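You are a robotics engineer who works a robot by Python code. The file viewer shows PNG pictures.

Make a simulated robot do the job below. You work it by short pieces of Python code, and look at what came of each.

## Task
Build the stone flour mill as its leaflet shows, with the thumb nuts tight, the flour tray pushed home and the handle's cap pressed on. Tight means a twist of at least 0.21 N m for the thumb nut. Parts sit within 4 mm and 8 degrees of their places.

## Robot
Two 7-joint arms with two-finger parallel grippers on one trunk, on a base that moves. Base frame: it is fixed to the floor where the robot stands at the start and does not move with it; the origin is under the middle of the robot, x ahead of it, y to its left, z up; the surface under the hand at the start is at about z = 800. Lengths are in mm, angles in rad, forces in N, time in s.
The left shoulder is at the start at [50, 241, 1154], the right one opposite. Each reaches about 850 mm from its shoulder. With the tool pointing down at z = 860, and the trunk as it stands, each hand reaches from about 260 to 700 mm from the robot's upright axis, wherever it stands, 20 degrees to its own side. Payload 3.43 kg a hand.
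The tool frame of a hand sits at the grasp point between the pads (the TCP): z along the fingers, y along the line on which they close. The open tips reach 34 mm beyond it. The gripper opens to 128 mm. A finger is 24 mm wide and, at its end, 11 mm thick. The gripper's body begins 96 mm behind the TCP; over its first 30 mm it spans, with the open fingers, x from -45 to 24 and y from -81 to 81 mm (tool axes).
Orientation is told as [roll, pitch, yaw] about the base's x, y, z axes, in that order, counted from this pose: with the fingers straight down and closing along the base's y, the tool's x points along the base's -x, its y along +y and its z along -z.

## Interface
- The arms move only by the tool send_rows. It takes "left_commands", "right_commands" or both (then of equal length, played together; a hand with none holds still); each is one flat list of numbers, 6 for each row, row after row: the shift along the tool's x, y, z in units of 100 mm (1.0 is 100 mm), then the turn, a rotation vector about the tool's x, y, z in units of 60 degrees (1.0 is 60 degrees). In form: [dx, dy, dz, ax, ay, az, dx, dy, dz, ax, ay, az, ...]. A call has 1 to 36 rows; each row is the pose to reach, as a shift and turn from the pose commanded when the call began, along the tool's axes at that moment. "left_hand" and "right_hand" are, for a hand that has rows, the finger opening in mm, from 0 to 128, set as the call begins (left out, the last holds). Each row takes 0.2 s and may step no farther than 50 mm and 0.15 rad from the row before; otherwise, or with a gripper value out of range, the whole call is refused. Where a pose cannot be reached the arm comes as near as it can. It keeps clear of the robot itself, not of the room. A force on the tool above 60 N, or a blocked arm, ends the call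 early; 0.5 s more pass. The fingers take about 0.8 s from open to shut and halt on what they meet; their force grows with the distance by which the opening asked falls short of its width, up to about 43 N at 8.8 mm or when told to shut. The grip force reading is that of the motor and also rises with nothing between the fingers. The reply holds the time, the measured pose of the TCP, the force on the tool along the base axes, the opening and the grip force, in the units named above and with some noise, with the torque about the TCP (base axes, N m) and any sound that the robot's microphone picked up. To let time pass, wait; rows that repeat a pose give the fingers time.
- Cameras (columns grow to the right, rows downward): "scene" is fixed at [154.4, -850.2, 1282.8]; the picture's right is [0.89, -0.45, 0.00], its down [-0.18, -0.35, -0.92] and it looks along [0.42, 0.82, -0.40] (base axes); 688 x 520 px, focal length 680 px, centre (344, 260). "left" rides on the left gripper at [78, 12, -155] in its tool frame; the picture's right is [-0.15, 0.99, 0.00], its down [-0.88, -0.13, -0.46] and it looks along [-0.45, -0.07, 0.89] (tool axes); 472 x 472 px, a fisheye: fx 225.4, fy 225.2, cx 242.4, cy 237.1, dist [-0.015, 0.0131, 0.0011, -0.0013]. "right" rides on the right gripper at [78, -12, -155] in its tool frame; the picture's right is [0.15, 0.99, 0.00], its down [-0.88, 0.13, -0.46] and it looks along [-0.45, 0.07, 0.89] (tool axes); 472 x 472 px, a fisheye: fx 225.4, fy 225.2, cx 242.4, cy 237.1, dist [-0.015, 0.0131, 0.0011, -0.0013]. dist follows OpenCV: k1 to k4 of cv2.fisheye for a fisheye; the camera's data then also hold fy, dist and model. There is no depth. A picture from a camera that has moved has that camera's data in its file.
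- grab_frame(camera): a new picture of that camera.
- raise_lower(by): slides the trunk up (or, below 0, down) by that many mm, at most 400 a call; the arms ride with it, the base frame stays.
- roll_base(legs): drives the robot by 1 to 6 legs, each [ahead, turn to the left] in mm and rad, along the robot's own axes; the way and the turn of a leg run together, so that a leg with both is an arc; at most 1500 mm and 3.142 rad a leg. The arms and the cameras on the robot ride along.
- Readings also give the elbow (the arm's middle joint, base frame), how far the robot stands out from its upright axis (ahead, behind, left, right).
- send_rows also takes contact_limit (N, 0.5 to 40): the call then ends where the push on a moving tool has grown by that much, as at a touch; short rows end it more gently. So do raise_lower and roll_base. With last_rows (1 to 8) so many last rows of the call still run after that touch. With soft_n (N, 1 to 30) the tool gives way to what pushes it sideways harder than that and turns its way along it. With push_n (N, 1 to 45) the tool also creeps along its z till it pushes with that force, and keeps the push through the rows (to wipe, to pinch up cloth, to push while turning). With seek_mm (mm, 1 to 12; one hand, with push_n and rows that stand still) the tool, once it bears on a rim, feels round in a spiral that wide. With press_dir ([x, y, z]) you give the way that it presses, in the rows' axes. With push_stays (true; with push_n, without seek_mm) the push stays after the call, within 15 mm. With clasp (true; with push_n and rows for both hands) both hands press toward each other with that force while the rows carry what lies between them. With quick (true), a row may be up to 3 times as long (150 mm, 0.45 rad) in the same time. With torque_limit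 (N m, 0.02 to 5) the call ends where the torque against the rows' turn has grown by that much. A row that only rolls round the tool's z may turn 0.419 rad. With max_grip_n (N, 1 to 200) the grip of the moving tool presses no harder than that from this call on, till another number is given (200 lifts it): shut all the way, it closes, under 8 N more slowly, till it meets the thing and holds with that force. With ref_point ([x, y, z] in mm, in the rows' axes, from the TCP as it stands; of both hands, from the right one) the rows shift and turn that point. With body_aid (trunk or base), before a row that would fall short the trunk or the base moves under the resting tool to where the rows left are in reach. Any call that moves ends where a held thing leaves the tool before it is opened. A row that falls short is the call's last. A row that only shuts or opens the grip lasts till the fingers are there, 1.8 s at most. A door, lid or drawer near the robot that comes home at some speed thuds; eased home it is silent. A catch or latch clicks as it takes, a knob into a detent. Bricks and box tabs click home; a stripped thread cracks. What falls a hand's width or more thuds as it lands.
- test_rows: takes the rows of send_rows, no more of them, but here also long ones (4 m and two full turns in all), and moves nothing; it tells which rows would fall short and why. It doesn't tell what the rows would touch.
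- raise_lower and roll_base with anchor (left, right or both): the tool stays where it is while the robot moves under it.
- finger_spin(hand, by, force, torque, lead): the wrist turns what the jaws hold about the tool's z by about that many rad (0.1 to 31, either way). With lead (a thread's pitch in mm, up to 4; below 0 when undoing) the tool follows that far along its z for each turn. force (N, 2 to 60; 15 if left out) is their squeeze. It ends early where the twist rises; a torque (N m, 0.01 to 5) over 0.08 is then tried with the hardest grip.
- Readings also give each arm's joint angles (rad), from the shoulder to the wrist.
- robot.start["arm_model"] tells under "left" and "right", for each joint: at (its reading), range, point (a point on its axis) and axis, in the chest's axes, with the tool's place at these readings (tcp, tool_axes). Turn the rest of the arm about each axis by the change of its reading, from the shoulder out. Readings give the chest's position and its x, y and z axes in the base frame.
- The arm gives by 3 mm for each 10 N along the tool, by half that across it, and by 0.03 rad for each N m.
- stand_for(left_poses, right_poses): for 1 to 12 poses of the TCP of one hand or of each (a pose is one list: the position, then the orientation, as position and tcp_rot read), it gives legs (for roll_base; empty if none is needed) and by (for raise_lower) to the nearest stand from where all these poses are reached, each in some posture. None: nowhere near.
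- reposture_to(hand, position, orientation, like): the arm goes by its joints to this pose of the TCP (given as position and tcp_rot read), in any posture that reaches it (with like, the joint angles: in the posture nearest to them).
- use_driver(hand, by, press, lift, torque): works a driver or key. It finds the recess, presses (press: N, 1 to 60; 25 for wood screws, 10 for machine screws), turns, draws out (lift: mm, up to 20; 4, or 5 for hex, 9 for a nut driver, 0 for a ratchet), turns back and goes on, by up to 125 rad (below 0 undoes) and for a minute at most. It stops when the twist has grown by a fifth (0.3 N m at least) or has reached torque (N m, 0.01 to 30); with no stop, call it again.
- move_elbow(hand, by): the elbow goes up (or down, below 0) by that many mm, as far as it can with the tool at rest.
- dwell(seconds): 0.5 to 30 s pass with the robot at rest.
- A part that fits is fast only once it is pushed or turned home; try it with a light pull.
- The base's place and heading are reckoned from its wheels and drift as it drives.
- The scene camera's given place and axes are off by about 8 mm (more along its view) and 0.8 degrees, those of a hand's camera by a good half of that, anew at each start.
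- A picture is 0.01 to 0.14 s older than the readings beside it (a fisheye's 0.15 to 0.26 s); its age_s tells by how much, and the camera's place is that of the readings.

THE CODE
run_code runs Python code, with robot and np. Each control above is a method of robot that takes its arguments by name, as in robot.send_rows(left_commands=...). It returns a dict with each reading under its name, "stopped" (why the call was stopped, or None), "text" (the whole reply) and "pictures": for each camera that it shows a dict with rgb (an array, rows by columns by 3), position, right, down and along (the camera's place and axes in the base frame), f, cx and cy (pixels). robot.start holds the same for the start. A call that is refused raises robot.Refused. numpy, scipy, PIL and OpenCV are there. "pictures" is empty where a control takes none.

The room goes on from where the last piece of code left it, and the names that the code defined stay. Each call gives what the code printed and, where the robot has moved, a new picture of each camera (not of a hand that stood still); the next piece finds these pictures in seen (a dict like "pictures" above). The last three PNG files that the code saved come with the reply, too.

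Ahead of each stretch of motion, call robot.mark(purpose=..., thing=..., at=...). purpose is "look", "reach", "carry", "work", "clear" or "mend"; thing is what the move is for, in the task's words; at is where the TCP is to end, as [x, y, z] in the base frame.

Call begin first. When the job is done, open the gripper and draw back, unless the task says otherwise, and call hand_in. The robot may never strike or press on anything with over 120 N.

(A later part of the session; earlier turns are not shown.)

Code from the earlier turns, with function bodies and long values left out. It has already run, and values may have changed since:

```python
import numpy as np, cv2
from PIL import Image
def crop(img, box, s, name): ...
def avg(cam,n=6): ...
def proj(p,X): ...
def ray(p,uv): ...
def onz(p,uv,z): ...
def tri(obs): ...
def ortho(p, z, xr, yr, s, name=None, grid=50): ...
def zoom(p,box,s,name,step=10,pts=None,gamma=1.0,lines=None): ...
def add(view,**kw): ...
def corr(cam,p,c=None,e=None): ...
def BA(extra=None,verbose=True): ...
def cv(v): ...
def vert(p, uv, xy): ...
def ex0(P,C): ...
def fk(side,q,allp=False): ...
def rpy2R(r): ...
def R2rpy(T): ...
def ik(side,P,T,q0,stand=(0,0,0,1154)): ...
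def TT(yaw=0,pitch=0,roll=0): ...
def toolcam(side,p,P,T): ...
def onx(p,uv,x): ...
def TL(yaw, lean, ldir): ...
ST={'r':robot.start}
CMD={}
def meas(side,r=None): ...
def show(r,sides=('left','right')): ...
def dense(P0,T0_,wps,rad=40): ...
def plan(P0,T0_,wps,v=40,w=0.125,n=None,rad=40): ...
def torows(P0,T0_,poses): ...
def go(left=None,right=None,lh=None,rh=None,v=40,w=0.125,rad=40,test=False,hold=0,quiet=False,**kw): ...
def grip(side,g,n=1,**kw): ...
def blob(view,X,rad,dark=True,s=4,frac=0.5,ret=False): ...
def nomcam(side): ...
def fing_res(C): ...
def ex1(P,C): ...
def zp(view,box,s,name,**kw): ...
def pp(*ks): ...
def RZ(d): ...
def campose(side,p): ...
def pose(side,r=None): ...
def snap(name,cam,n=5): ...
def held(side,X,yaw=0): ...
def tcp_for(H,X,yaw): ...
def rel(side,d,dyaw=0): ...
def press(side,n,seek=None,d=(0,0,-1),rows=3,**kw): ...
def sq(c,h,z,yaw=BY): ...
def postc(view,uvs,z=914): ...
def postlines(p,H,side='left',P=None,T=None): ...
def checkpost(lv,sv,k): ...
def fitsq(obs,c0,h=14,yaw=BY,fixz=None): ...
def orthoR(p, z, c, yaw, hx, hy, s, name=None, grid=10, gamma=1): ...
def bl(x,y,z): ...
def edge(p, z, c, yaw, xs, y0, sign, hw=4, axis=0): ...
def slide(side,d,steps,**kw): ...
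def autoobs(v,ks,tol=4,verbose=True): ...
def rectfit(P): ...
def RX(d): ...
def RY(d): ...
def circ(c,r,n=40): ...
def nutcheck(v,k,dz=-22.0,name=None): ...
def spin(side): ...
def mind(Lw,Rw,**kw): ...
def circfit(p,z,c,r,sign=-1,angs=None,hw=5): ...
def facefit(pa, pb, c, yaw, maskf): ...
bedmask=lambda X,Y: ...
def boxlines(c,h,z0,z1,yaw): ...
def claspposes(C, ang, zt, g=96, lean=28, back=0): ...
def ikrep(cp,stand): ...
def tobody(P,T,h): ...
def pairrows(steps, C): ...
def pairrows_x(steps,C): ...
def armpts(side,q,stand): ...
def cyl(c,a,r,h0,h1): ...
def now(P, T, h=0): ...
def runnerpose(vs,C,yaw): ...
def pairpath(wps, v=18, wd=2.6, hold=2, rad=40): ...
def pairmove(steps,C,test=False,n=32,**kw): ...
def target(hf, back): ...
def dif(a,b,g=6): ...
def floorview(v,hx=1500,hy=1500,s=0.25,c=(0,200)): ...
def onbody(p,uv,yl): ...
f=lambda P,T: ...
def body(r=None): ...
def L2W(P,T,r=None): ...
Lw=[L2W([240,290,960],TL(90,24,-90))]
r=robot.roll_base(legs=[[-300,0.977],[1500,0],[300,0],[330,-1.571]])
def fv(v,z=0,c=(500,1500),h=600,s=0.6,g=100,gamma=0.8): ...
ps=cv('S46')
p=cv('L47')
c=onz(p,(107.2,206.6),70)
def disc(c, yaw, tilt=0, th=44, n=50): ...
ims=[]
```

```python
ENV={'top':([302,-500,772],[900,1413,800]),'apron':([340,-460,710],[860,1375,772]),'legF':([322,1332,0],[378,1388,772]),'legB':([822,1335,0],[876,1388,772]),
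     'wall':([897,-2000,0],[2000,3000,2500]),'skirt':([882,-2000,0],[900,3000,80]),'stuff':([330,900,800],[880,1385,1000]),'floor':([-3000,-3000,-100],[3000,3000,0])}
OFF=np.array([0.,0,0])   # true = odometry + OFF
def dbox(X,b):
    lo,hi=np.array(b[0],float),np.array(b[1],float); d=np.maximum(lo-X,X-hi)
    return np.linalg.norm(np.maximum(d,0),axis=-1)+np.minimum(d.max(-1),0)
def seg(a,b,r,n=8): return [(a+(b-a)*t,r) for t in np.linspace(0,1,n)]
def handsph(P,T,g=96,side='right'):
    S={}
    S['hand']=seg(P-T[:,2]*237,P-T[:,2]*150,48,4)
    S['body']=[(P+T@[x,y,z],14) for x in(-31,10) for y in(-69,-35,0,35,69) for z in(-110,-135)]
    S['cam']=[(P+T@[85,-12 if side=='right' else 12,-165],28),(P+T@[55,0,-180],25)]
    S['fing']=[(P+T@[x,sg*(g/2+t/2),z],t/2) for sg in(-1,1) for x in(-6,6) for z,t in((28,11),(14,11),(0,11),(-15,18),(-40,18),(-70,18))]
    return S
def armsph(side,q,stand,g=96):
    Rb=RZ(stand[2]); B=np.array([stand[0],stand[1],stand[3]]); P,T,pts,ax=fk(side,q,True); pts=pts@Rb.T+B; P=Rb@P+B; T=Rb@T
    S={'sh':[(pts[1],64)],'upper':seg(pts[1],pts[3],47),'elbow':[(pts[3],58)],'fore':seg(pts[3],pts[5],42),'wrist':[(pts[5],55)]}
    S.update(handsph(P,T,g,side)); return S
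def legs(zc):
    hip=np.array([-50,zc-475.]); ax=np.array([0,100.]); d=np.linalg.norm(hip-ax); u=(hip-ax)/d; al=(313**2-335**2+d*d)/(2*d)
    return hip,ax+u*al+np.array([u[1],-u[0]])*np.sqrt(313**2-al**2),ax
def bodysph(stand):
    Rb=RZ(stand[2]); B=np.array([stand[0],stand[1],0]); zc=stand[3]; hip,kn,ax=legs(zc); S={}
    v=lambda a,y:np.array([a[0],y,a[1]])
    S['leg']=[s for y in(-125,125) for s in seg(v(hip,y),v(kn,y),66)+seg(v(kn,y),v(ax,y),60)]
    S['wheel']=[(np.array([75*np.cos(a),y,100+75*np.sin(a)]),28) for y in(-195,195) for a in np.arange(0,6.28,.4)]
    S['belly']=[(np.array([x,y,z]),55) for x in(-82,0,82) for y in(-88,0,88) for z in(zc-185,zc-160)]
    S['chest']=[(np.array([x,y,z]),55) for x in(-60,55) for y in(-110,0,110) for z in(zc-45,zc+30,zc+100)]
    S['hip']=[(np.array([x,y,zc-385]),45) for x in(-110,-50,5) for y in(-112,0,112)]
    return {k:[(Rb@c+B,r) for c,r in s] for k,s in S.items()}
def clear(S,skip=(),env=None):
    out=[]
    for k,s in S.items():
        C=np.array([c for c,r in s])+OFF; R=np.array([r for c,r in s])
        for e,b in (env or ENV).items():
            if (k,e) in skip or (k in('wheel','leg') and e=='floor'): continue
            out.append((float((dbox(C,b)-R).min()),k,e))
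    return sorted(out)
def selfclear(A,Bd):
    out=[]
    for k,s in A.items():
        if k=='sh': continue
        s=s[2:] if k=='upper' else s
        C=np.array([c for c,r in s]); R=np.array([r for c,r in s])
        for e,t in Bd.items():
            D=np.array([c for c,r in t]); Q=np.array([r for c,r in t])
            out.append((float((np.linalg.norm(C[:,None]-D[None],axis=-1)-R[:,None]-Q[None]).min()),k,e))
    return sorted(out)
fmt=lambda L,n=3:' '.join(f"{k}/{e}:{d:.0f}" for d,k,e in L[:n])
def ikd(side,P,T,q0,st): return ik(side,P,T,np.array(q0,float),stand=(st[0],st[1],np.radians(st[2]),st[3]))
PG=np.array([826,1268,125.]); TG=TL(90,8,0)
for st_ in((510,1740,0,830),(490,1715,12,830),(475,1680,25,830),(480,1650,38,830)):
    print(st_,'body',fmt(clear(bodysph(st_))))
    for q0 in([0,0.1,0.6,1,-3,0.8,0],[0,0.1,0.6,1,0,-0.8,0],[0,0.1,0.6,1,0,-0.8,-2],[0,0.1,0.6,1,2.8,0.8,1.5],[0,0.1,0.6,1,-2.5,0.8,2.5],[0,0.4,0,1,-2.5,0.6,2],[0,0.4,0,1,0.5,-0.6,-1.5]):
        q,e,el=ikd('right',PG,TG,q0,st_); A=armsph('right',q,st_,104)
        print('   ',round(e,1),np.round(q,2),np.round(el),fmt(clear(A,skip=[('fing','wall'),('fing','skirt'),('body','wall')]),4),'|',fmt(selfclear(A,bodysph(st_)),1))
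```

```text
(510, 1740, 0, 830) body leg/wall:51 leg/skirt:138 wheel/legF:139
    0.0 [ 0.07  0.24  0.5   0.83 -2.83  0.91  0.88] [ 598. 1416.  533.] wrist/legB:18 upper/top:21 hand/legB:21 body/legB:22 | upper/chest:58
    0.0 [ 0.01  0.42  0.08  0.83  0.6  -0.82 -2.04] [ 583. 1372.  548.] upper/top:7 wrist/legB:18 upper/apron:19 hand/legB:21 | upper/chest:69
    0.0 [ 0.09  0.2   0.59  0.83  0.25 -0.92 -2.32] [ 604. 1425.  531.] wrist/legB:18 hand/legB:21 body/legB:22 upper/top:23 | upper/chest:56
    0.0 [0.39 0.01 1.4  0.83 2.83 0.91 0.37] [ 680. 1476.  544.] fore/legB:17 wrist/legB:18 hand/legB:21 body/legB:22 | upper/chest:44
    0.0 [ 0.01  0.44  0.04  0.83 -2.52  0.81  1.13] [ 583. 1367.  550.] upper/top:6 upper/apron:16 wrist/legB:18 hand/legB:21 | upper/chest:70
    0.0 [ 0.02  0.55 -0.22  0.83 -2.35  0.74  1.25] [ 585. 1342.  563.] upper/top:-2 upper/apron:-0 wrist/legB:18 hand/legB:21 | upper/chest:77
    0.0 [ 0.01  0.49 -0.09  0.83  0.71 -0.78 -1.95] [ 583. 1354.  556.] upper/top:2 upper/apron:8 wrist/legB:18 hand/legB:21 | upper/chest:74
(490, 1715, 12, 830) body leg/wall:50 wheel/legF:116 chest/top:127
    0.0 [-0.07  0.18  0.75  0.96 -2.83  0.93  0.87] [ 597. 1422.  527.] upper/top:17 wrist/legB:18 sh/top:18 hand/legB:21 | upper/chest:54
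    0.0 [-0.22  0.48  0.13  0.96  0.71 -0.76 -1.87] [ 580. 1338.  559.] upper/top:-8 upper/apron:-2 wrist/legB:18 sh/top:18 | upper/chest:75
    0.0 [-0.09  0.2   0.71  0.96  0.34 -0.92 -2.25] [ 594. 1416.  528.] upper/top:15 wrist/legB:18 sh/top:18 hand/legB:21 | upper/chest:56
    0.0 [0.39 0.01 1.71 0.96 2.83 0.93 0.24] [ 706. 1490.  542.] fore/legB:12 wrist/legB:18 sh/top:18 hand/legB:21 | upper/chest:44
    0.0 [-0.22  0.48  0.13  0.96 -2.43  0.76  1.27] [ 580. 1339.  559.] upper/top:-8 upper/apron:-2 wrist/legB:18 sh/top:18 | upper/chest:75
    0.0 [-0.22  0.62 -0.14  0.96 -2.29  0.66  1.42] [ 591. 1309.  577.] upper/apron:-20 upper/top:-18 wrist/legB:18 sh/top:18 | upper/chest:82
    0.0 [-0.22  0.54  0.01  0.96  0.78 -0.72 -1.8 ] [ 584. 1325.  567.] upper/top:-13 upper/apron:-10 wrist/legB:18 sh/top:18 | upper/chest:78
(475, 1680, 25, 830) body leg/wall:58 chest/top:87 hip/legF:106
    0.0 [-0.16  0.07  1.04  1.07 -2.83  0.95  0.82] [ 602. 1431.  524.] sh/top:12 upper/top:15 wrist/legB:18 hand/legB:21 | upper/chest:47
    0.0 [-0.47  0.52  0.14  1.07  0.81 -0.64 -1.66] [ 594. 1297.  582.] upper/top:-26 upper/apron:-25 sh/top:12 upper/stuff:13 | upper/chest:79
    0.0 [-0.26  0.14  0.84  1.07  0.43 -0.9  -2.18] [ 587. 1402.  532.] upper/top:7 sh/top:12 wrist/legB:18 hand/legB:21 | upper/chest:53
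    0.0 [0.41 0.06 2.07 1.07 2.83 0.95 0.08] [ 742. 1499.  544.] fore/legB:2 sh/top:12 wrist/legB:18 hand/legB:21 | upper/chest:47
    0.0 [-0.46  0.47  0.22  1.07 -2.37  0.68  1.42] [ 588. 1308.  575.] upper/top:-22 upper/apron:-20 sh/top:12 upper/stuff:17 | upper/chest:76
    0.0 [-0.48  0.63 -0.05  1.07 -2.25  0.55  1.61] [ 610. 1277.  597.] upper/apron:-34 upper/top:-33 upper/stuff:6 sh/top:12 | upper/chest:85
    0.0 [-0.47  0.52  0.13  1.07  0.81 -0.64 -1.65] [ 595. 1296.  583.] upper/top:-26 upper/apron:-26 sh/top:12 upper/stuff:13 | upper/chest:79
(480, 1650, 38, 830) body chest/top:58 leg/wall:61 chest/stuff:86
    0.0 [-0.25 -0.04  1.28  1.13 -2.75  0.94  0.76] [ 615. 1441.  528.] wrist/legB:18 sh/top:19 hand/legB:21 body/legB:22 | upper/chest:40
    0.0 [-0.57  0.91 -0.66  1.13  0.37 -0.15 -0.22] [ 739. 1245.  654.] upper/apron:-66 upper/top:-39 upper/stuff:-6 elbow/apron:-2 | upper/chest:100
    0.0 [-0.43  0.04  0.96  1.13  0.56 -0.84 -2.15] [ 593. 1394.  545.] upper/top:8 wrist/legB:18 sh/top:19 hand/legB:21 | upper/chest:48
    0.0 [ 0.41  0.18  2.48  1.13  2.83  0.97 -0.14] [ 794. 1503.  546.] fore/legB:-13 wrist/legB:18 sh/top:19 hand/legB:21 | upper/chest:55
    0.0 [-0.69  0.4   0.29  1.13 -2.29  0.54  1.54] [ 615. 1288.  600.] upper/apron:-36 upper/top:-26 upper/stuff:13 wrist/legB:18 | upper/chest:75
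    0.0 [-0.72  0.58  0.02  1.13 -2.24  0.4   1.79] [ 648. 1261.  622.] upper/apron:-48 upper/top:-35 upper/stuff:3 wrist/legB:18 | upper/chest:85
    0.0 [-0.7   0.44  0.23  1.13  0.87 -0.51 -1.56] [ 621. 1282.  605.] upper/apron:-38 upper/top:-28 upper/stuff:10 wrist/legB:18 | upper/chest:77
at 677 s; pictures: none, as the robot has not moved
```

```python
def track(side,q0,poses,st):
    q=np.array(q0,float); out=[]
    for P,T in poses:
        q,e,el=ikd(side,P,T,q,st); out.append((q,e,el))
    return out
def b2w(st,P,T): return np.array([st[0],st[1],0])+RZ(st[2])@np.array(P,float),RZ(st[2])@T
def fkw(side,q,st):
    P,T=fk(side,q); return np.array([st[0],st[1],st[3]])+RZ(st[2])@P,RZ(st[2])@T
stN=(184,1767,1,1160.6); qN=np.array(ST['r']['right_joint angles'])
qA,e,el=ikd('right',*b2w(stN,[240,-205,700],TL(90,0,0)),[-0.4,0.1,0.3,2.1,0,-1.5,-1.8],stN); print(np.round(qA,2),e,el)
P0=fkw('right',qN,stN)[0]; P1=fkw('right',qA,stN)[0]
for t in np.linspace(0,1,11):
    q=qN+(qA-qN)*t; P,T=fkw('right',q,stN); A=armsph('right',q,stN); u=(P1-P0)/np.linalg.norm(P1-P0)
    print(round(t,1),np.round(P),np.round(T[:,2],2),'off',round(np.linalg.norm(np.cross(P-P0,u))),fmt(clear(A),2),'|',fmt(selfclear(A,bodysph(stN)),1))
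stF=(500,1730,6,830)
P,T=fkw('right',qA,stF)
ps=plan(P,T,[(np.array([730,1440,270.]),TL(90,0,0)),(np.array([740,1275,230.]),TL(90,4,0)),(np.array([812,1268,215.]),TG,15),(PG,TG)],v=30)
for (q,e,el),(P,T) in zip(track('right',qA,ps,stF),ps):
    A=armsph('right',q,stF,104); print(np.round(P),round(e,1),np.round(q,2),np.round(el),fmt(clear(A,skip=[('fing','wall'),('fing','skirt')]),3),'|',fmt(selfclear(A,bodysph(stF)),1))
```

```text
[-0.41 -0.17 -0.05  2.26 -0.18 -1.85 -1.64] 0.0036133664484607145 [ 133.80326873 1578.60784293  872.7186955 ]
0.0 [ 542. 1831. 1058.] [ 0.25  0.32 -0.91] off 0 sh/stuff:169 upper/stuff:173 | upper/chest:69
0.1 [ 444. 1914. 1081.] [-0.16  0.66 -0.73] off 124 elbow/stuff:136 upper/stuff:147 | upper/chest:69
0.2 [ 382. 1955. 1168.] [-0.43  0.85 -0.29] off 198 elbow/stuff:90 upper/stuff:101 | fing/chest:50
0.3 [ 390. 1949. 1275.] [-0.42  0.87  0.25] off 211 elbow/stuff:65 upper/stuff:76 | upper/chest:58
0.4 [ 469. 1901. 1351.] [-0.13  0.73  0.67] off 184 elbow/stuff:70 upper/stuff:81 | upper/chest:50
0.5 [ 588. 1826. 1352.] [0.34 0.5  0.8 ] off 181 elbow/stuff:81 upper/stuff:92 | upper/chest:43
0.6 [ 697. 1741. 1264.] [0.77 0.24 0.59] off 231 elbow/stuff:93 elbow/top:96 | upper/chest:37
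0.7 [ 747. 1663. 1109.] [0.99 0.02 0.12] off 270 elbow/top:91 upper/top:102 | upper/chest:32
0.8 [ 711. 1606.  931.] [ 0.9  -0.09 -0.43] off 246 elbow/top:100 upper/top:111 | upper/chest:28
0.9 [ 595. 1574.  781.] [ 0.52 -0.1  -0.85] off 150 cam/stuff:92 cam/top:132 | elbow/hip:15
1.0 [ 428. 1566.  700.] [ 0.  0. -1.] off 0 cam/top:66 cam/stuff:68 | upper/belly:17
[ 758. 1542.  361.] 0.0 [-0.43 -0.16 -0.02  2.25 -0.16 -1.82 -1.65] [ 462. 1534.  543.] sh/top:24 upper/top:41 sh/stuff:46 | upper/belly:20
[ 752. 1522.  344.] 0.0 [-0.46 -0.14  0.04  2.22 -0.11 -1.75 -1.66] [ 454. 1525.  546.] sh/top:24 upper/top:40 cam/legB:44 | upper/belly:27
[ 746. 1500.  324.] 0.0 [-0.48 -0.12  0.11  2.17 -0.05 -1.68 -1.68] [ 446. 1516.  548.] sh/top:24 cam/legB:37 upper/top:38 | upper/chest:31
[ 740. 1478.  304.] 0.0 [-0.5  -0.09  0.18  2.12  0.01 -1.6  -1.7 ] [ 441. 1506.  550.] sh/top:24 upper/top:37 cam/legB:39 | upper/chest:34
[ 735. 1455.  285.] 0.0 [-0.51 -0.07  0.24  2.05  0.06 -1.54 -1.72] [ 439. 1497.  551.] sh/top:24 upper/top:36 cam/legB:46 | upper/chest:36
[ 732. 1429.  270.] 0.0 [-0.52 -0.03  0.3   1.99  0.12 -1.48 -1.75] [ 439. 1485.  551.] body/legB:24 sh/top:24 upper/top:34 | upper/chest:40
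[ 732. 1400.  260.] 0.0 [-0.51  0.01  0.36  1.93  0.19 -1.44 -1.8 ] [ 441. 1470.  551.] body/legB:9 fing/legB:21 sh/top:24 | upper/chest:44
[ 734. 1371.  253.] 0.0 [-0.5   0.06  0.41  1.87  0.26 -1.4  -1.84] [ 445. 1454.  551.] body/legB:8 fing/legB:18 sh/top:24 | upper/chest:48
[ 736. 1341.  246.] 0.0 [-0.49  0.11  0.46  1.8   0.32 -1.36 -1.89] [ 450. 1439.  551.] body/legB:8 fing/legB:17 upper/top:23 | upper/chest:52
[ 738. 1312.  239.] 0.0 [-0.48  0.16  0.51  1.73  0.38 -1.32 -1.95] [ 457. 1424.  552.] body/legB:7 upper/top:19 fing/legB:21 | upper/chest:55
[ 748. 1285.  231.] 0.0 [-0.44  0.21  0.54  1.63  0.43 -1.28 -2.  ] [ 470. 1409.  551.] body/legB:10 upper/top:15 sh/top:24 | upper/chest:59
[ 773. 1272.  223.] 0.0 [-0.37  0.25  0.53  1.53  0.45 -1.24 -2.02] [ 492. 1401.  546.] upper/top:13 body/legB:18 sh/top:24 | upper/chest:61
[ 803. 1269.  216.] 0.0 [-0.29  0.27  0.51  1.45  0.44 -1.21 -2.03] [ 516. 1398.  541.] upper/top:13 body/legB:21 sh/top:24 | upper/chest:61
[ 816. 1268.  191.] 0.0 [-0.22  0.27  0.49  1.3   0.43 -1.12 -2.06] [ 536. 1398.  538.] upper/top:13 body/wall:14 body/legB:22 | upper/chest:61
[ 820. 1268.  161.] 0.0 [-0.16  0.28  0.47  1.14  0.43 -1.02 -2.1 ] [ 556. 1399.  535.] body/wall:10 upper/top:14 wrist/legB:20 | upper/chest:61
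[ 824. 1268.  135.] 0.0 [-0.09  0.29  0.45  0.98  0.43 -0.93 -2.14] [ 577. 1399.  535.] body/wall:6 upper/top:14 wrist/legB:19 | upper/chest:62
[ 826. 1268.  125.] 0.0 [-0.05  0.29  0.45  0.9   0.43 -0.89 -2.16] [ 587. 1398.  535.] body/wall:4 upper/top:13 wrist/legB:18 | upper/chest:62
at 677 s; pictures: none, as the robot has not moved
```

```python
from scipy.optimize import minimize
qA,e,el=ikd('right',*b2w(stN,[235,-215,690],TL(90,0,0)),[-0.45,0.15,0.45,2.1,0.1,-1.5,-1.8],stN); print(np.round(qA,2),e,el)
BD=bodysph(stN)
def legcost(qa,qb,n=7,pr=False):
    Ps=[fkw('right',qa+(qb-qa)*t,stN)[0] for t in np.linspace(0,1,n)]; u=(Ps[-1]-Ps[0])/np.linalg.norm(Ps[-1]-Ps[0])
    off=max(np.linalg.norm(np.cross(P-Ps[0],u)) for P in Ps); ln=np.linalg.norm(np.diff(Ps,axis=0),axis=1).sum()
    sink=min(Ps[0][2],Ps[-1][2])-min(P[2] for P in Ps)
    cl=[]; sc=[]
    for t in np.linspace(0,1,n)[1:-1]:
        A=armsph('right',qa+(qb-qa)*t,stN); cl.append(clear(A)[0][0]); sc.append(selfclear(A,BD)[0][0])
    if pr: print(np.round(Ps).tolist(),'off',round(off),'len',round(ln),'sink',round(sink),'clear',np.round(cl),'self',np.round(sc))
    return ln+5*max(0,off-140)+10*max(0,70-min(cl))+10*max(0,35-min(sc))+10*max(0,sink-20)+40*np.abs(qb-qa).max()**2
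s=minimize(lambda q:legcost(qN,q)+legcost(q,qA),(qN+qA)/2+[0,0.1,0,-0.2,0,0,0],method='Powell',options={'maxfev':500,'xtol':0.03})
qM=s.x; print(np.round(qM,2),s.fun); legcost(qN,qM,9,True); legcost(qM,qA,9,True); print(fkw('right',qM,stN))
```

```text
[-0.43 -0.14 -0.03  2.25 -0.14 -1.81 -1.64] 0.00429693256380686 [ 126.82249841 1568.24788476  873.65511604]
[-0.12  0.01 -0.7   1.86 -1.52 -0.43 -1.05] 1606.0651285603335
[[542.0, 1831.0, 1058.0], [495.0, 1900.0, 1047.0], [462.0, 1953.0, 1067.0], [458.0, 1985.0, 1104.0], [488.0, 1992.0, 1136.0], [546.0, 1974.0, 1143.0], [612.0, 1932.0, 1109.0], [661.0, 1869.0, 1031.0], [671.0, 1791.0, 921.0]] off 141 len 636 sink 0 clear [128.  76.  51.  58.  67.  72.  70.] self [70. 66. 59. 52. 45. 40. 36.]
[[671.0, 1791.0, 921.0], [686.0, 1719.0, 898.0], [682.0, 1654.0, 862.0], [662.0, 1601.0, 819.0], [626.0, 1564.0, 776.0], [581.0, 1543.0, 737.0], [529.0, 1537.0, 709.0], [475.0, 1543.0, 693.0], [423.0, 1556.0, 690.0]] off 135 len 523 sink 0 clear [110. 120. 131. 122. 110.  88.  70.] self [33. 32. 30. 30. 29. 27. 27.]
(array([ 670.52826111, 1790.64694954,  920.74538065]), array([[ 0.07791381,  0.28235402,  0.95614115],
       [-0.65532205, -0.70825174,  0.26255145],
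       [ 0.7513209 , -0.64703657,  0.12985055]]))
at 677 s; pictures: none, as the robot has not moved
```

```python
def stand(r=None):
    r=r or ST['r']; c=r['chest position']; a=r['chest axes'][0]; return (c[0],c[1],np.degrees(np.arctan2(a[1],a[0])),c[2])
def repo(side,q):
    P,T=fkw(side,q,stand())
    r=robot.reposture_to(hand=side,position=[float(x) for x in P],orientation=[float(x) for x in R2rpy(T)],like=[float(x) for x in q]); show(r,(side,)); CMD[side]=(P,T); print(r[side+'_elbow'],stand()); return r
robot.mark(purpose='mend',thing='runner stone',at=list(np.round(fkw('right',qA,stand())[0])))
r=repo('right',qM)
if not r['stopped'] and np.abs(np.array(r['right_joint angles'])-qM).max()<0.35: r=repo('right',qA)
snap('R43','right',9); zoom(cv('R43'),(0,0,472,350),2.6,'a.png',step=20)
```

```text
Traceback (most recent call last):
  File "code147", line 7, in <module>
    r=repo('right',qM)
  File "code147", line 5, in repo
    r=robot.reposture_to(hand=side,position=[float(x) for x in P],orientation=[float(x) for x in R2rpy(T)],like=[float(x) for x in q]); show(r,(side,)); CMD[side]=(P,T); print(r[side+'_elbow'],stand()); return r
Refused: it found no way there; nothing moved
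at 677 s; pictures: scene
```

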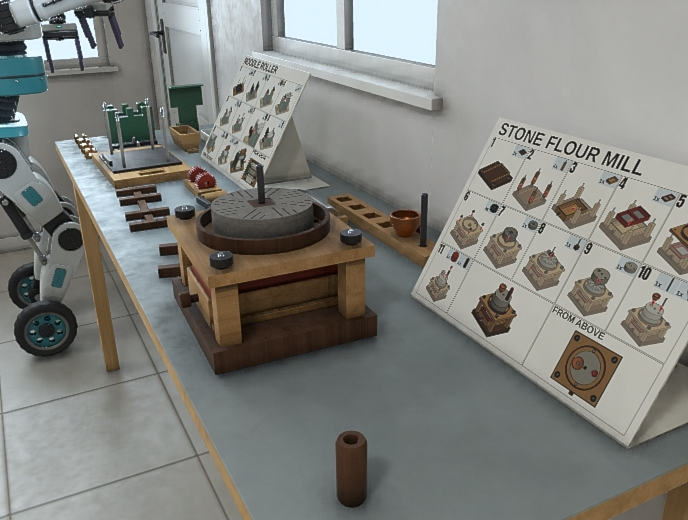

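```python
qLN=np.array(ST['r']['left_joint angles']); BD=bodysph(stN); LA={'L'+k:v for k,v in armsph('left',qLN,stN).items()}
def legcost(qa,qb,n=7,pr=False):
    Ps=[fkw('right',qa+(qb-qa)*t,stN)[0] for t in np.linspace(0,1,n)]; u=(Ps[-1]-Ps[0])/np.linalg.norm(Ps[-1]-Ps[0])
    off=max(np.linalg.norm(np.cross(P-Ps[0],u)) for P in Ps); ln=np.linalg.norm(np.diff(Ps,axis=0),axis=1).sum()
    sink=min(Ps[0][2],Ps[-1][2])-min(P[2] for P in Ps)
    cl=[]; sc=[]; lc=[]
    for t in np.linspace(0,1,n)[1:]:
        A=armsph('right',qa+(qb-qa)*t,stN); cl.append(clear(A)[0][0]); sc.append(selfclear(A,BD)[0][0]); lc.append(selfclear({k:A[k] for k in('body','fing','cam')},{k:LA[k] for k in('Lbody','Lfing','Lcam','Lhand')})[0][0])
    if pr: print(np.round(Ps).tolist(),'off',round(off),'len',round(ln),'sink',round(sink),'clear',np.round(cl),'self',np.round(sc),'left',np.round(lc))
    return ln+5*max(0,off-140)+10*max(0,55-min(cl))+10*max(0,40-min(sc))+10*max(0,90-min(lc))+10*max(0,sink-20)+40*np.abs(qb-qa).max()**2
legcost(qN,qM,9,True)
qA=np.array([-0.47,-0.02,0.12,2.2,0.0,-1.72,-1.62]); qA,e,el=ikd('right',*b2w(stN,[235,-215,680],TL(90,0,0)),qA,stN); print(np.round(qA,2),e,el)
best=None
for q0 in([0.5,0.5,-1.0,1.7,-0.6,0.1,-0.4],[0.6,0.3,-0.6,1.3,-0.8,-0.2,-0.4]):
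    s=minimize(lambda q:legcost(qN,q)+legcost(q,qA),q0,method='Powell',options={'maxfev':450,'xtol':0.03}); print(np.round(s.x,2),s.fun)
    if best is None or s.fun<best.fun: best=s
qM=best.x; legcost(qN,qM,9,True); legcost(qM,qA,9,True); print(fkw('right',qM,stN))
```

```text
[[542.0, 1831.0, 1058.0], [495.0, 1900.0, 1047.0], [462.0, 1953.0, 1067.0], [458.0, 1985.0, 1104.0], [488.0, 1992.0, 1136.0], [546.0, 1974.0, 1143.0], [612.0, 1932.0, 1109.0], [661.0, 1869.0, 1031.0], [671.0, 1791.0, 921.0]] off 141 len 636 sink 0 clear [128.  76.  51.  58.  67.  72.  70. 100.] self [70. 66. 59. 52. 45. 40. 36. 34.] left [121.  63.  16.  19.  77. 155. 188. 207.]
[-0.44 -0.09 -0.05  2.22 -0.1  -1.78 -1.58] 0.0014421769657559516 [ 125.17388392 1552.52755753  872.45722117]
[ 1.54  0.32 -1.71  1.4  -0.42  0.24 -0.28] 1488.7769699679031
[ 0.55  0.1  -1.13  1.07 -1.07  0.02 -0.5 ] 1487.9214850595386
[[542.0, 1831.0, 1058.0], [536.0, 1882.0, 1044.0], [542.0, 1926.0, 1038.0], [564.0, 1961.0, 1032.0], [601.0, 1984.0, 1016.0], [648.0, 1991.0, 982.0], [693.0, 1981.0, 923.0], [726.0, 1954.0, 839.0], [732.0, 1909.0, 734.0]] off 142 len 528 sink 0 clear [149. 111.  78.  57.  53.  60.  66.  73.] self [70. 70. 66. 61. 56. 52. 47. 43.] left [137. 103.  85.  90. 129. 180. 204. 246.]
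[[732.0, 1909.0, 734.0], [748.0, 1889.0, 768.0], [757.0, 1842.0, 778.0], [748.0, 1779.0, 765.0], [717.0, 1715.0, 738.0], [663.0, 1658.0, 707.0], [592.0, 1613.0, 683.0], [509.0, 1579.0, 673.0], [423.0, 1556.0, 680.0]] off 118 len 584 sink 7 clear [ 78.  75.  74.  79.  94. 112.  74.  46.] self [40. 38. 36. 34. 33. 32. 32. 32.] left [236. 249. 280. 319. 358. 395. 426. 454.]
(array([ 732.43517923, 1909.38117854,  734.25620631]), array([[ 0.76402671,  0.27467946,  0.58379376],
       [-0.39759072, -0.51216986,  0.76131743],
       [ 0.50811954, -0.81377754, -0.28210094]]))
at 677 s; pictures: none, as the robot has not moved
```

```python
robot.mark(purpose='mend',thing='runner stone',at=list(np.round(fkw('right',qA,stand())[0])))
r=repo('right',qM)
if not r['stopped'] and np.abs(np.array(r['right_joint angles'])-qM).max()<0.3: r=repo('right',qA)
snap('R43','right',9); zoom(cv('R43'),(0,0,472,350),2.6,'a.png',step=20)
```

```text
t 679.8 stopped: None
right [712.7, 1909.7, 734.1] rpy [-71.2  30.5 152.3] F [0.6, -0.3, 0.0] M [0.03, -0.01, 0.03] gap 96.2 grip 0.1 q [ 0.55  0.1  -1.11  1.07 -1.08  0.03 -0.5 ]
  > stops so far: 1
[385.7, 1516.1, 899.6] (164.6, 1766.9, np.float64(0.9970453387787994), 1160.6)
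t 683.0 stopped: None
right [403.7, 1557.0, 680.4] rpy [ 0.1  0.2 91.1] F [0.2, 0.7, 0.3] M [-0.04, 0.04, -0.01] gap 96.2 grip 0.0 q [-0.43 -0.05 -0.08  2.22 -0.08 -1.79 -1.54]
  > stops so far: 1
[109.7, 1542.3, 868.3] (164.6, 1766.9, np.float64(0.9970453387787994), 1160.4)
at 683 s; pictures: scene, right, a.png
```

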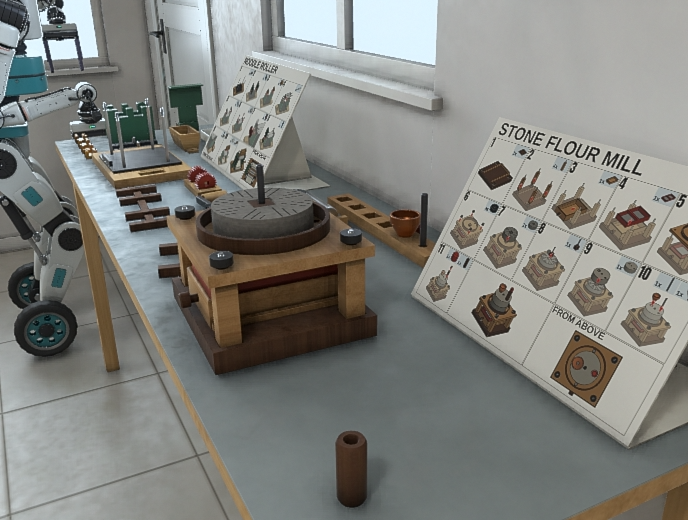

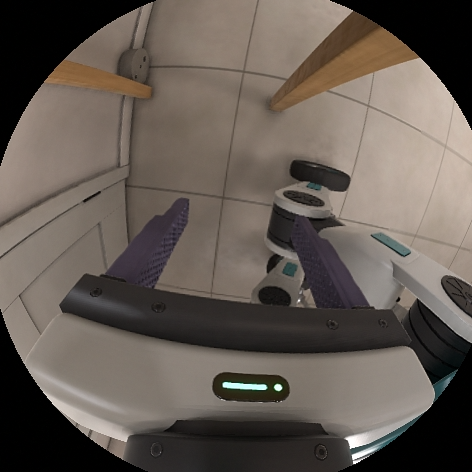

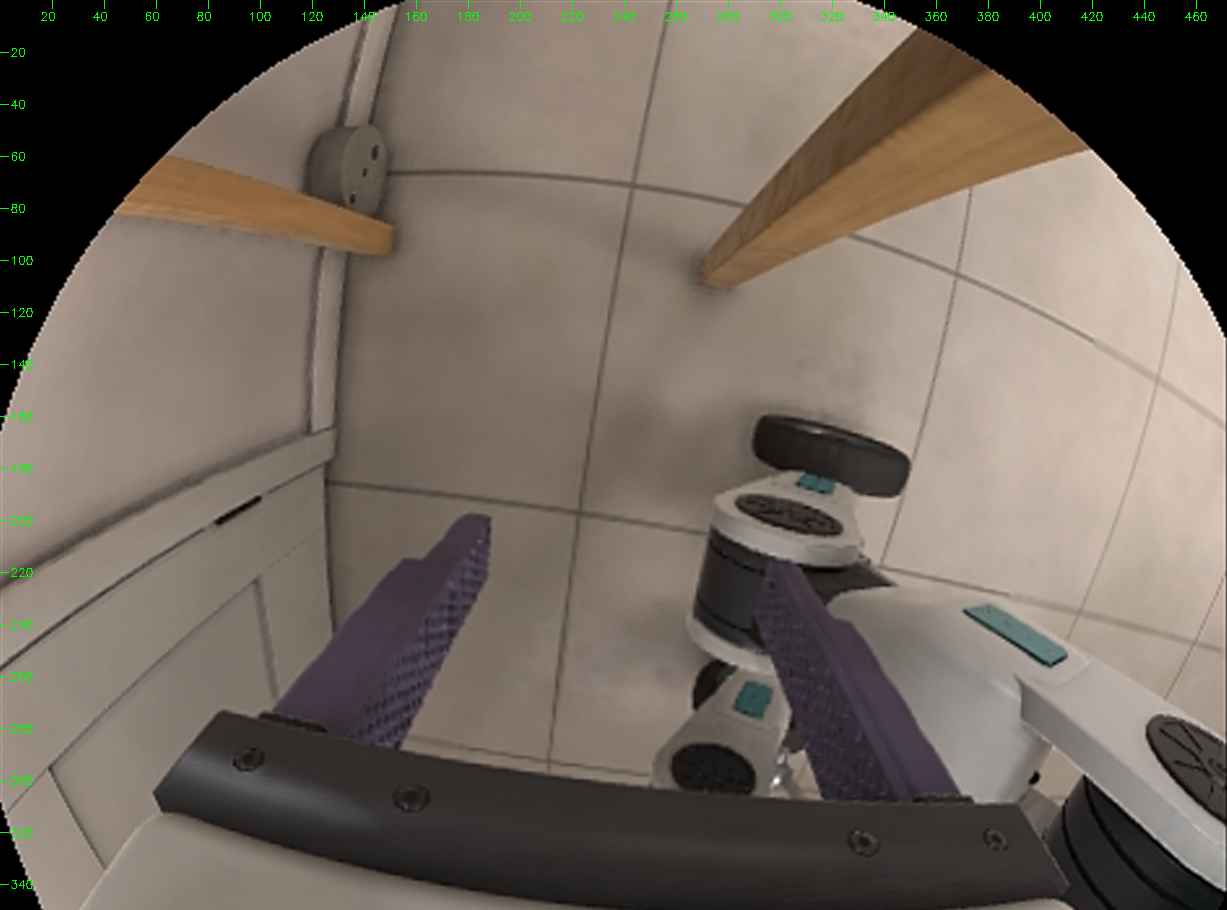

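```python
p=cv('R43'); print(p['position'])
Image.fromarray(fv('R43',c=(500,1500),h=500,s=0.95)).save('a.png')
c=onz(p,(140.4,66.2),70); print('face centre',c)
L=[proj(p,a) for a in disc(c,180)]
zoom(p,(105,35,170,110),12,'b.png',step=5,gamma=0.7,lines=L)
for uv in((271,109),(279,112),(150.5,87.5),(150.5,97.5),(135,110),(148,25),(128.5,160)): print(uv,np.round(onz(p,uv,0)))
print('wheel',np.round(onz(p,(322,163),100)),'knee',np.round(onz(p,(303,197),392)))
```

```text
[ 414.98096174 1480.82322009  835.29207806]
face centre [ 809.16291905 1274.75894904   70.        ]
(271, 109) [ 331. 1380.    0.]
(279, 112) [ 301. 1385.    0.]
(150.5, 87.5) [ 787. 1346.    0.]
(150.5, 97.5) [ 780. 1386.    0.]
(135, 110) [ 840. 1436.    0.]
(148, 25) [ 852. 1071.    0.]
(128.5, 160) [ 852. 1639.    0.]
wheel [ 137. 1529.  100.] knee [ 269. 1590.  392.]
at 683 s; pictures: a.png, b.png
```

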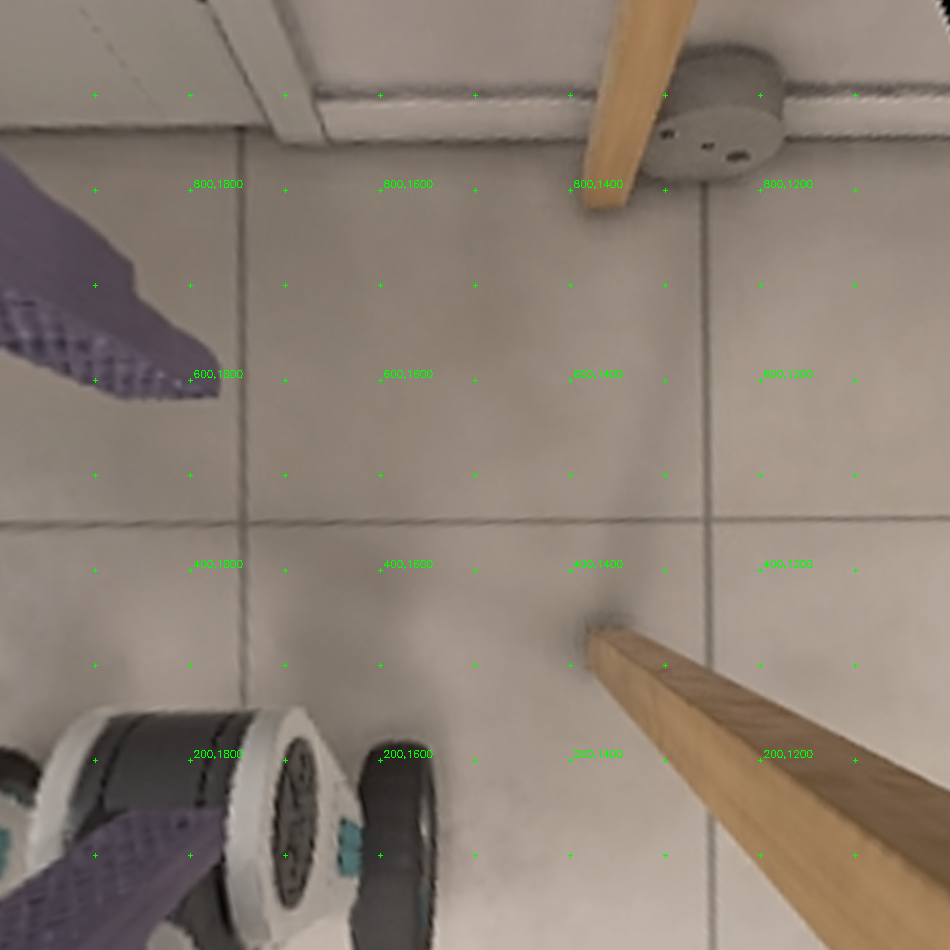

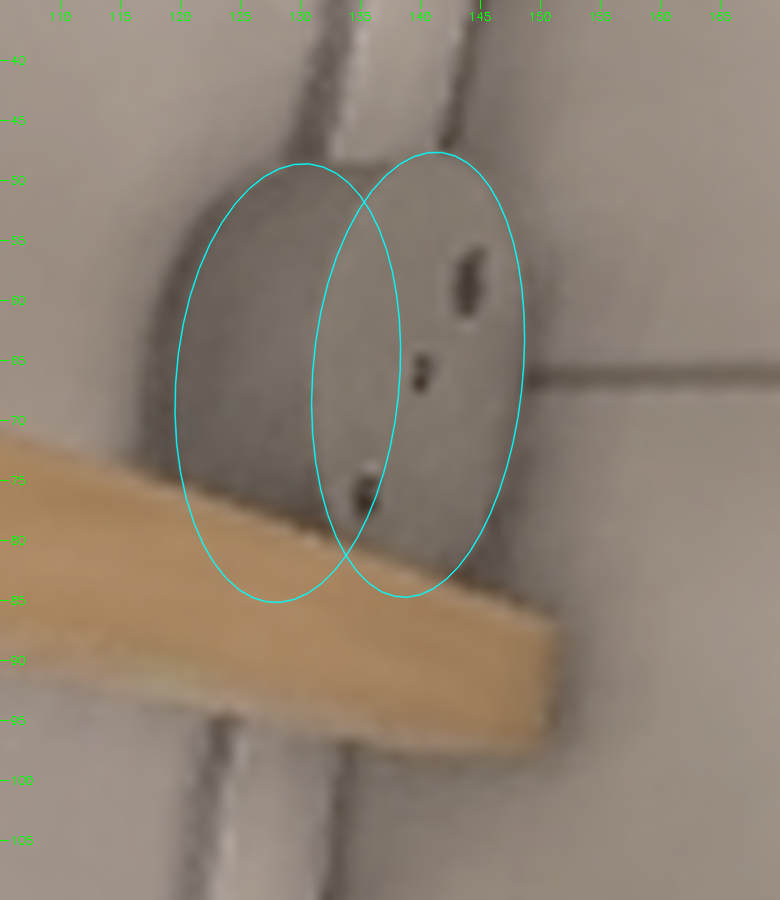

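```python
ENV={'top':([275,-500,772],[870,1416,800]),'apron':([305,-460,710],[830,1382,772]),'legF':([299,1340,0],[345,1388,772]),'legB':([779,1340,0],[826,1388,772]),
     'wall':([868,-2000,0],[2000,3000,2500]),'skirt':([853,-2000,0],[900,1660,80]),'frame':([848,1650,0],[900,1715,2100]),'stuff':([305,900,800],[860,1385,1000]),'floor':([-3000,-3000,-100],[3000,3000,0])}
print(ST['r']['trunk travel left (down, up)'])
st=stand(); st2=st[:3]+(831,); A=armsph('right',np.array(ST['r']['right_joint angles']),st2); print(fmt(clear(A)),'|',fmt(selfclear(A,bodysph(st2)),4))
robot.mark(purpose='mend',thing='runner stone',at=[404,1557,352])
r=robot.raise_lower(by=-330); show(r); print(stand(),r['stands out'],r['trunk travel left (down, up)'],r['right_elbow'],r['robot x, y, heading'],r['chest axes'])
for s in('left','right'): CMD[s]=pose(s)
snap('R44','right',9); snap('L49','left',9); snap('S47','scene')
```

```text
[-331.0, 70.0]
sh/top:64 upper/top:81 cam/legF:84 | fing/leg:19 upper/chest:35 upper/belly:42 elbow/hip:45
t 684.8 stopped: None
left [396.8, 2060.1, 857.5] rpy [-0.2 23.9 90.6] F [-0.2, 0.2, -0.1] M [0.01, 0.0, -0.02] gap 95.9 grip 0.1 q [ 1.49  1.85 -1.44  2.47 -1.17  1.35 -0.99]
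right [403.5, 1556.9, 578.8] rpy [ 0.1  0.2 91.1] F [-0.2, 0.0, -0.4] M [0.01, 0.0, 0.04] gap 96.2 grip 0.1 q [-0.43 -0.05 -0.08  2.22 -0.08 -1.79 -1.54]
  > right hand out of reach, approached as far as the arm can: row 1 (row 1: the arm would meet the robot's body; short by 227.0 mm and 0.0 rad)
  > stops so far: 1
(163.4, 1765.8, np.float64(0.9970453387787994), 1057.5) [304.0, 280.0, 608.0, 314.0] [-229.0, 172.0] [108.1, 1541.0, 770.0] [161.6, 1763.9, 0.017] [[0.9998, 0.0174, 0.0], [-0.0174, 0.9998, 0.0], [0.0, 0.0, 1.0]]
at 685 s; pictures: scene, right, left
```

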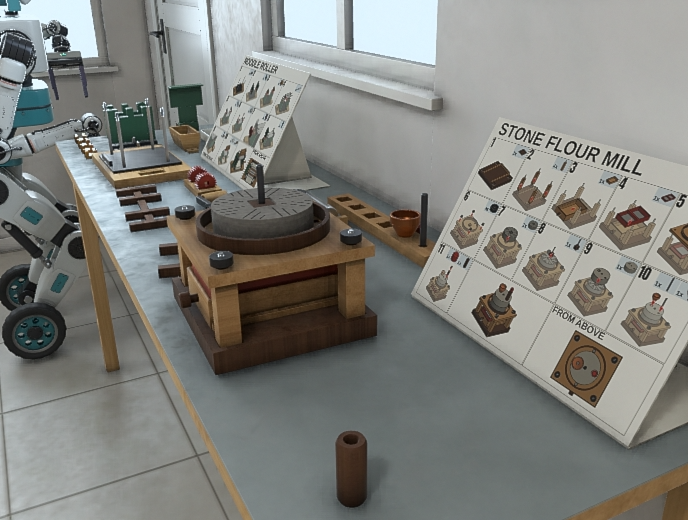

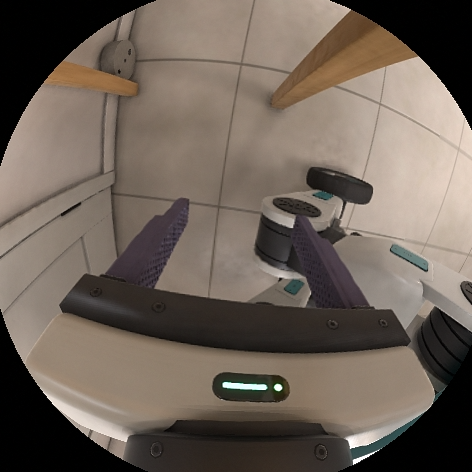

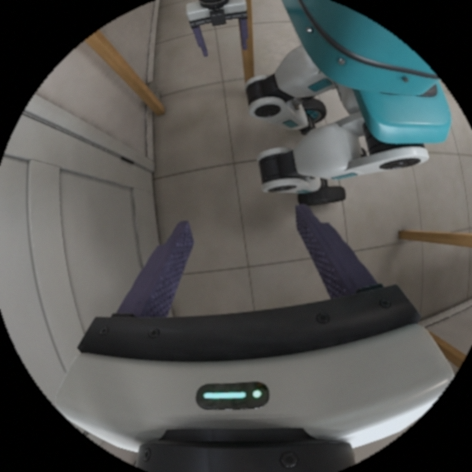

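```python
import re
def tst(side,wps,v=45):
    ps=plan(*CMD[side],wps,v,0.14,rad=10); t=robot.test_rows(**{side+'_commands':torows(*CMD[side],ps[:36])})['text']
    m=re.search(r'\(row (\d+): ([^;]*);',t)
    return (None,'ok') if not m else (ps[int(m.group(1))-1][0],m.group(2))
st=stand(); T=CMD['right'][1]
for xl in(150,235,320,400):
    o=[]
    for yl in(-215,-260,-300,-340,-380):
        a=b2w(st,[xl,yl,600],np.eye(3))[0]; b=b2w(st,[xl,yl,250],np.eye(3))[0]
        P,why=tst('right',[(a,T),(b,T)],v=20); o.append(f"{yl}:{'ok' if P is None else round(P[2])}{'' if P is None else '('+why[-8:]+')'}")
    print(xl,*o)
```

```text
150 -215:590(t's body) -260:412(t's body) -300:ok -340:ok -380:ok
235 -215:547(t's body) -260:ok -300:ok -340:ok -380:250(tretched)
320 -215:257(tretched) -260:257(tretched) -300:274(tretched) -340:273(houlder)) -380:274(tretched)
400 -215:314(tretched) -260:312(tretched) -300:314(tretched) -340:314(houlder)) -380:333(tretched)
at 685 s; pictures: scene
```

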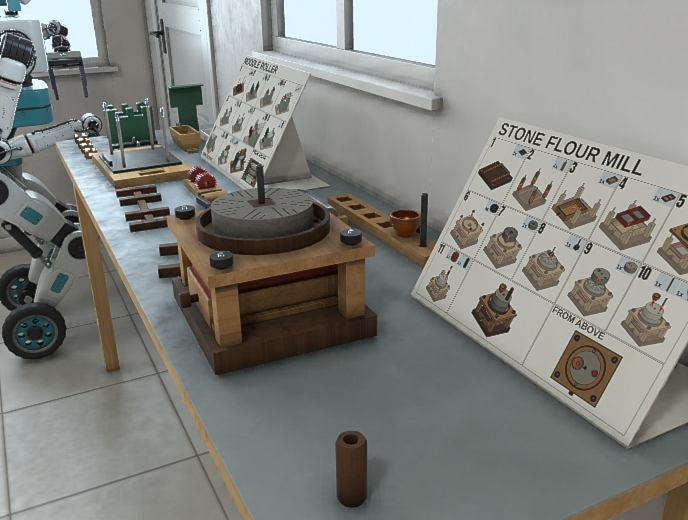

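```python
qN=np.array(ST['r']['right_joint angles']); st=stand()
def sim(wps,st,q0,P0=None,g=104,v=30,every=1,skip=(('fing','wall'),('fing','skirt'))):
    P,T=fkw('right',q0,st); ps=plan(P,T,wps,v=v)
    for i,((q,e,el),(P,T)) in enumerate(zip(track('right',q0,ps,st),ps)):
        A=armsph('right',q,st,g)
        if i%every==0 or i==len(ps)-1: print(np.round(P),round(e,1),np.round(q,2),np.round(el),fmt(clear(A,skip=skip),3),'|',fmt(selfclear(A,bodysph(st)),1))
    return q
q1=sim([b2w(st,[250,-285,545],TL(90,0,0))],st,qN,every=2)
PG=np.array([799,1268,125.])
for ax_ in(460,490):
    stF=(ax_,st[1]+(ax_-st[0])*0.0174,1.0,830); print(stF,fmt(clear(bodysph(stF))))
    sim([(np.array([675,1420,275.]),TL(90,0,0)),(np.array([680,1275,235.]),TL(90,4,0)),(np.array([785,1268,215.]),TG,15),(PG,TG)],stF,q1,every=2)
```

```text
[ 406. 1544.  573.] 0.0 [-0.42 -0.03 -0.04  2.2  -0.05 -1.78 -1.56] [ 108. 1534.  767.] cam/top:28 cam/apron:50 cam/stuff:69 | upper/chest:37
[ 416. 1495.  550.] 0.0 [-0.4   0.04  0.09  2.1   0.07 -1.71 -1.63] [ 117. 1510.  764.] cam/apron:0 cam/top:24 wrist/top:24 | upper/chest:43
[ 418. 1485.  545.] 0.0 [-0.39  0.05  0.12  2.08  0.09 -1.69 -1.65] [ 119. 1505.  764.] cam/apron:-10 wrist/top:14 hand/top:21 | upper/chest:44
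(460, 1770.96084, 1.0, 830) leg/frame:49 leg/wall:69 leg/skirt:148
[ 710. 1481.  312.] 0.0 [-0.41  0.06  0.14  2.07  0.11 -1.67 -1.66] [ 410. 1506.  538.] cam/legB:29 sh/top:55 wrist/legB:61 | upper/chest:45
[ 686. 1438.  287.] 0.0 [-0.48  0.11  0.25  2.    0.21 -1.55 -1.73] [ 391. 1490.  548.] body/legB:33 fing/legB:46 wrist/legB:50 | upper/chest:50
[ 676. 1386.  266.] 0.0 [-0.49  0.18  0.35  1.88  0.32 -1.44 -1.83] [ 388. 1467.  554.] body/legB:22 elbow/legF:32 fing/legB:33 | upper/chest:56
[ 678. 1330.  250.] 0.0 [-0.47  0.26  0.44  1.73  0.43 -1.35 -1.94] [ 398. 1441.  556.] elbow/legF:17 body/legB:23 upper/legF:28 | upper/chest:62
[ 695. 1279.  234.] 0.0 [-0.39  0.34  0.48  1.52  0.52 -1.27 -2.05] [ 424. 1417.  556.] body/legB:24 elbow/legF:26 upper/legF:37 | upper/chest:68
[ 751. 1270.  221.] 0.0 [-0.22  0.37  0.43  1.35  0.5  -1.22 -2.06] [ 473. 1409.  547.] body/legB:25 wrist/legB:34 hand/legB:35 | upper/chest:69
[ 789. 1268.  188.] 0.0 [-0.05  0.38  0.37  1.09  0.48 -1.09 -2.11] [ 521. 1409.  544.] body/wall:12 wrist/legB:20 hand/legB:25 | upper/chest:68
[ 797. 1268.  135.] 0.0 [ 0.12  0.38  0.34  0.7   0.48 -0.87 -2.23] [ 570. 1410.  550.] body/wall:4 wrist/legB:18 hand/legB:24 | upper/chest:68
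[ 799. 1268.  125.] 0.0 [ 0.18  0.39  0.33  0.59  0.49 -0.82 -2.27] [ 585. 1409.  553.] body/wall:2 wrist/legB:18 fore/legB:23 | upper/chest:69
(490, 1771.48284, 1.0, 830) leg/frame:19 leg/wall:39 leg/skirt:133
[ 737. 1483.  313.] 0.0 [-0.42  0.06  0.14  2.08  0.11 -1.67 -1.66] [ 438. 1507.  539.] cam/legB:2 body/wall:48 wrist/legB:49 | upper/chest:45
[ 700. 1446.  290.] 0.0 [-0.53  0.09  0.24  2.05  0.2  -1.54 -1.73] [ 405. 1495.  555.] body/legB:35 cam/legB:38 wrist/legB:43 | upper/chest:50
[ 677. 1396.  269.] 0.0 [-0.59  0.15  0.36  1.95  0.32 -1.42 -1.82] [ 391. 1475.  566.] body/legB:20 fing/legB:32 elbow/legF:41 | upper/chest:55
[ 678. 1338.  252.] 0.0 [-0.57  0.24  0.45  1.79  0.45 -1.33 -1.93] [ 400. 1448.  568.] body/legB:23 elbow/legF:23 fing/legB:32 | upper/chest:62
[ 691. 1283.  235.] 0.0 [-0.49  0.33  0.51  1.59  0.55 -1.24 -2.05] [ 424. 1421.  566.] body/legB:24 elbow/legF:27 upper/legF:38 | upper/chest:68
[ 747. 1271.  222.] 0.0 [-0.33  0.37  0.46  1.42  0.54 -1.2  -2.07] [ 472. 1410.  553.] body/legB:24 wrist/legB:36 upper/top:36 | upper/chest:69
[ 789. 1268.  190.] 0.0 [-0.16  0.38  0.4   1.19  0.51 -1.09 -2.11] [ 520. 1409.  545.] body/wall:12 wrist/legB:21 hand/legB:25 | upper/chest:68
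[ 797. 1268.  135.] 0.0 [ 0.01  0.38  0.35  0.83  0.52 -0.9  -2.22] [ 567. 1411.  544.] body/wall:4 wrist/legB:18 hand/legB:24 | upper/chest:68
[ 799. 1268.  125.] 0.0 [ 0.05  0.38  0.35  0.73  0.52 -0.85 -2.26] [ 579. 1411.  546.] body/wall:2 wrist/legB:18 fore/legB:23 | upper/chest:68
at 685 s; pictures: none, as the robot has not moved
```

```python
st=stand(); Rw=[b2w(st,[236,-250,555],TL(90,0,0))+(20,),b2w(st,[222,-275,505],TL(90,0,0))]
sim(Rw,st,qN,every=1); go(right=Rw,test=True)
robot.mark(purpose='mend',thing='runner stone',at=list(np.round(Rw[-1][0]-[0,0,229])))
r=go(right=Rw,v=30); print(r['right_elbow'])
if not r['stopped']:
    r=robot.raise_lower(by=-229); show(r); print(stand(),r['stands out'],r['trunk travel left (down, up)'],r['right_elbow'])
for s in('left','right'): CMD[s]=pose(s)
snap('R45','right',9); snap('L50','left',9); snap('S48','scene')
```

```text
[ 404. 1546.  572.] 0.0 [-0.43 -0.03 -0.05  2.2  -0.05 -1.77 -1.55] [ 106. 1535.  768.] cam/top:29 cam/apron:52 cam/stuff:71 | upper/chest:36
[ 403. 1525.  557.] 0.0 [-0.44 -0.    0.01  2.16  0.   -1.72 -1.58] [ 103. 1524.  769.] cam/top:28 cam/apron:31 wrist/top:54 | upper/chest:39
[ 398. 1509.  534.] 0.0 [-0.46  0.02  0.06  2.09  0.04 -1.63 -1.61] [  97. 1517.  771.] cam/apron:16 wrist/top:39 cam/top:44 | upper/chest:42
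[ 392. 1499.  514.] 0.0 [-0.48  0.03  0.08  2.03  0.06 -1.56 -1.63] [  93. 1512.  773.] cam/apron:17 wrist/top:31 hand/top:38 | upper/chest:43
[ 390. 1495.  505.] 0.0 [-0.48  0.04  0.09  2.01  0.07 -1.53 -1.63] [  92. 1510.  774.] cam/apron:21 wrist/top:30 cam/legF:35 | upper/chest:44
4 rows; every row is in reach
right err [1.3 0.4 0.4] [ 0.23 -0.22  0.1 ]
t 686.2 stopped: None
right [391.5, 1495.1, 505.4] rpy [-0.2 -0.2 91.1] F [0.3, 0.6, -0.6] M [0.03, 0.01, -0.01] gap 96.2 grip 0.0 q [-0.48  0.04  0.09  2.    0.08 -1.52 -1.64]
  > right joints allow a turn about the tool's z of: [0.175, -2.443]
  > stops so far: 1
[89.5, 1508.9, 775.6]
t 688.9 stopped: None
left [398.3, 2059.8, 670.2] rpy [-0.2 23.9 90.6] F [-0.1, -0.8, 0.1] M [-0.01, 0.01, -0.02] gap 95.9 grip 0.0 q [ 1.48  1.85 -1.42  2.47 -1.17  1.35 -0.99]
right [390.9, 1495.8, 318.0] rpy [-0.2 -0.2 91.1] F [0.7, -1.0, -0.2] M [-0.01, 0.0, -0.02] gap 96.2 grip 0.1 q [-0.48  0.04  0.09  2.    0.08 -1.52 -1.64]
  > right hand out of reach, approached as far as the arm can: row 1 (row 1: the arm would meet the robot's body; short by 43.0 mm and 0.0 rad)
  > stops so far: 1
(164.0, 1766.3, np.float64(0.9970453387787994), 871.4) [304.0, 280.0, 608.0, 377.0] [-43.0, 358.0] [90.5, 1508.5, 587.9]
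at 689 s; pictures: scene, right, left
```

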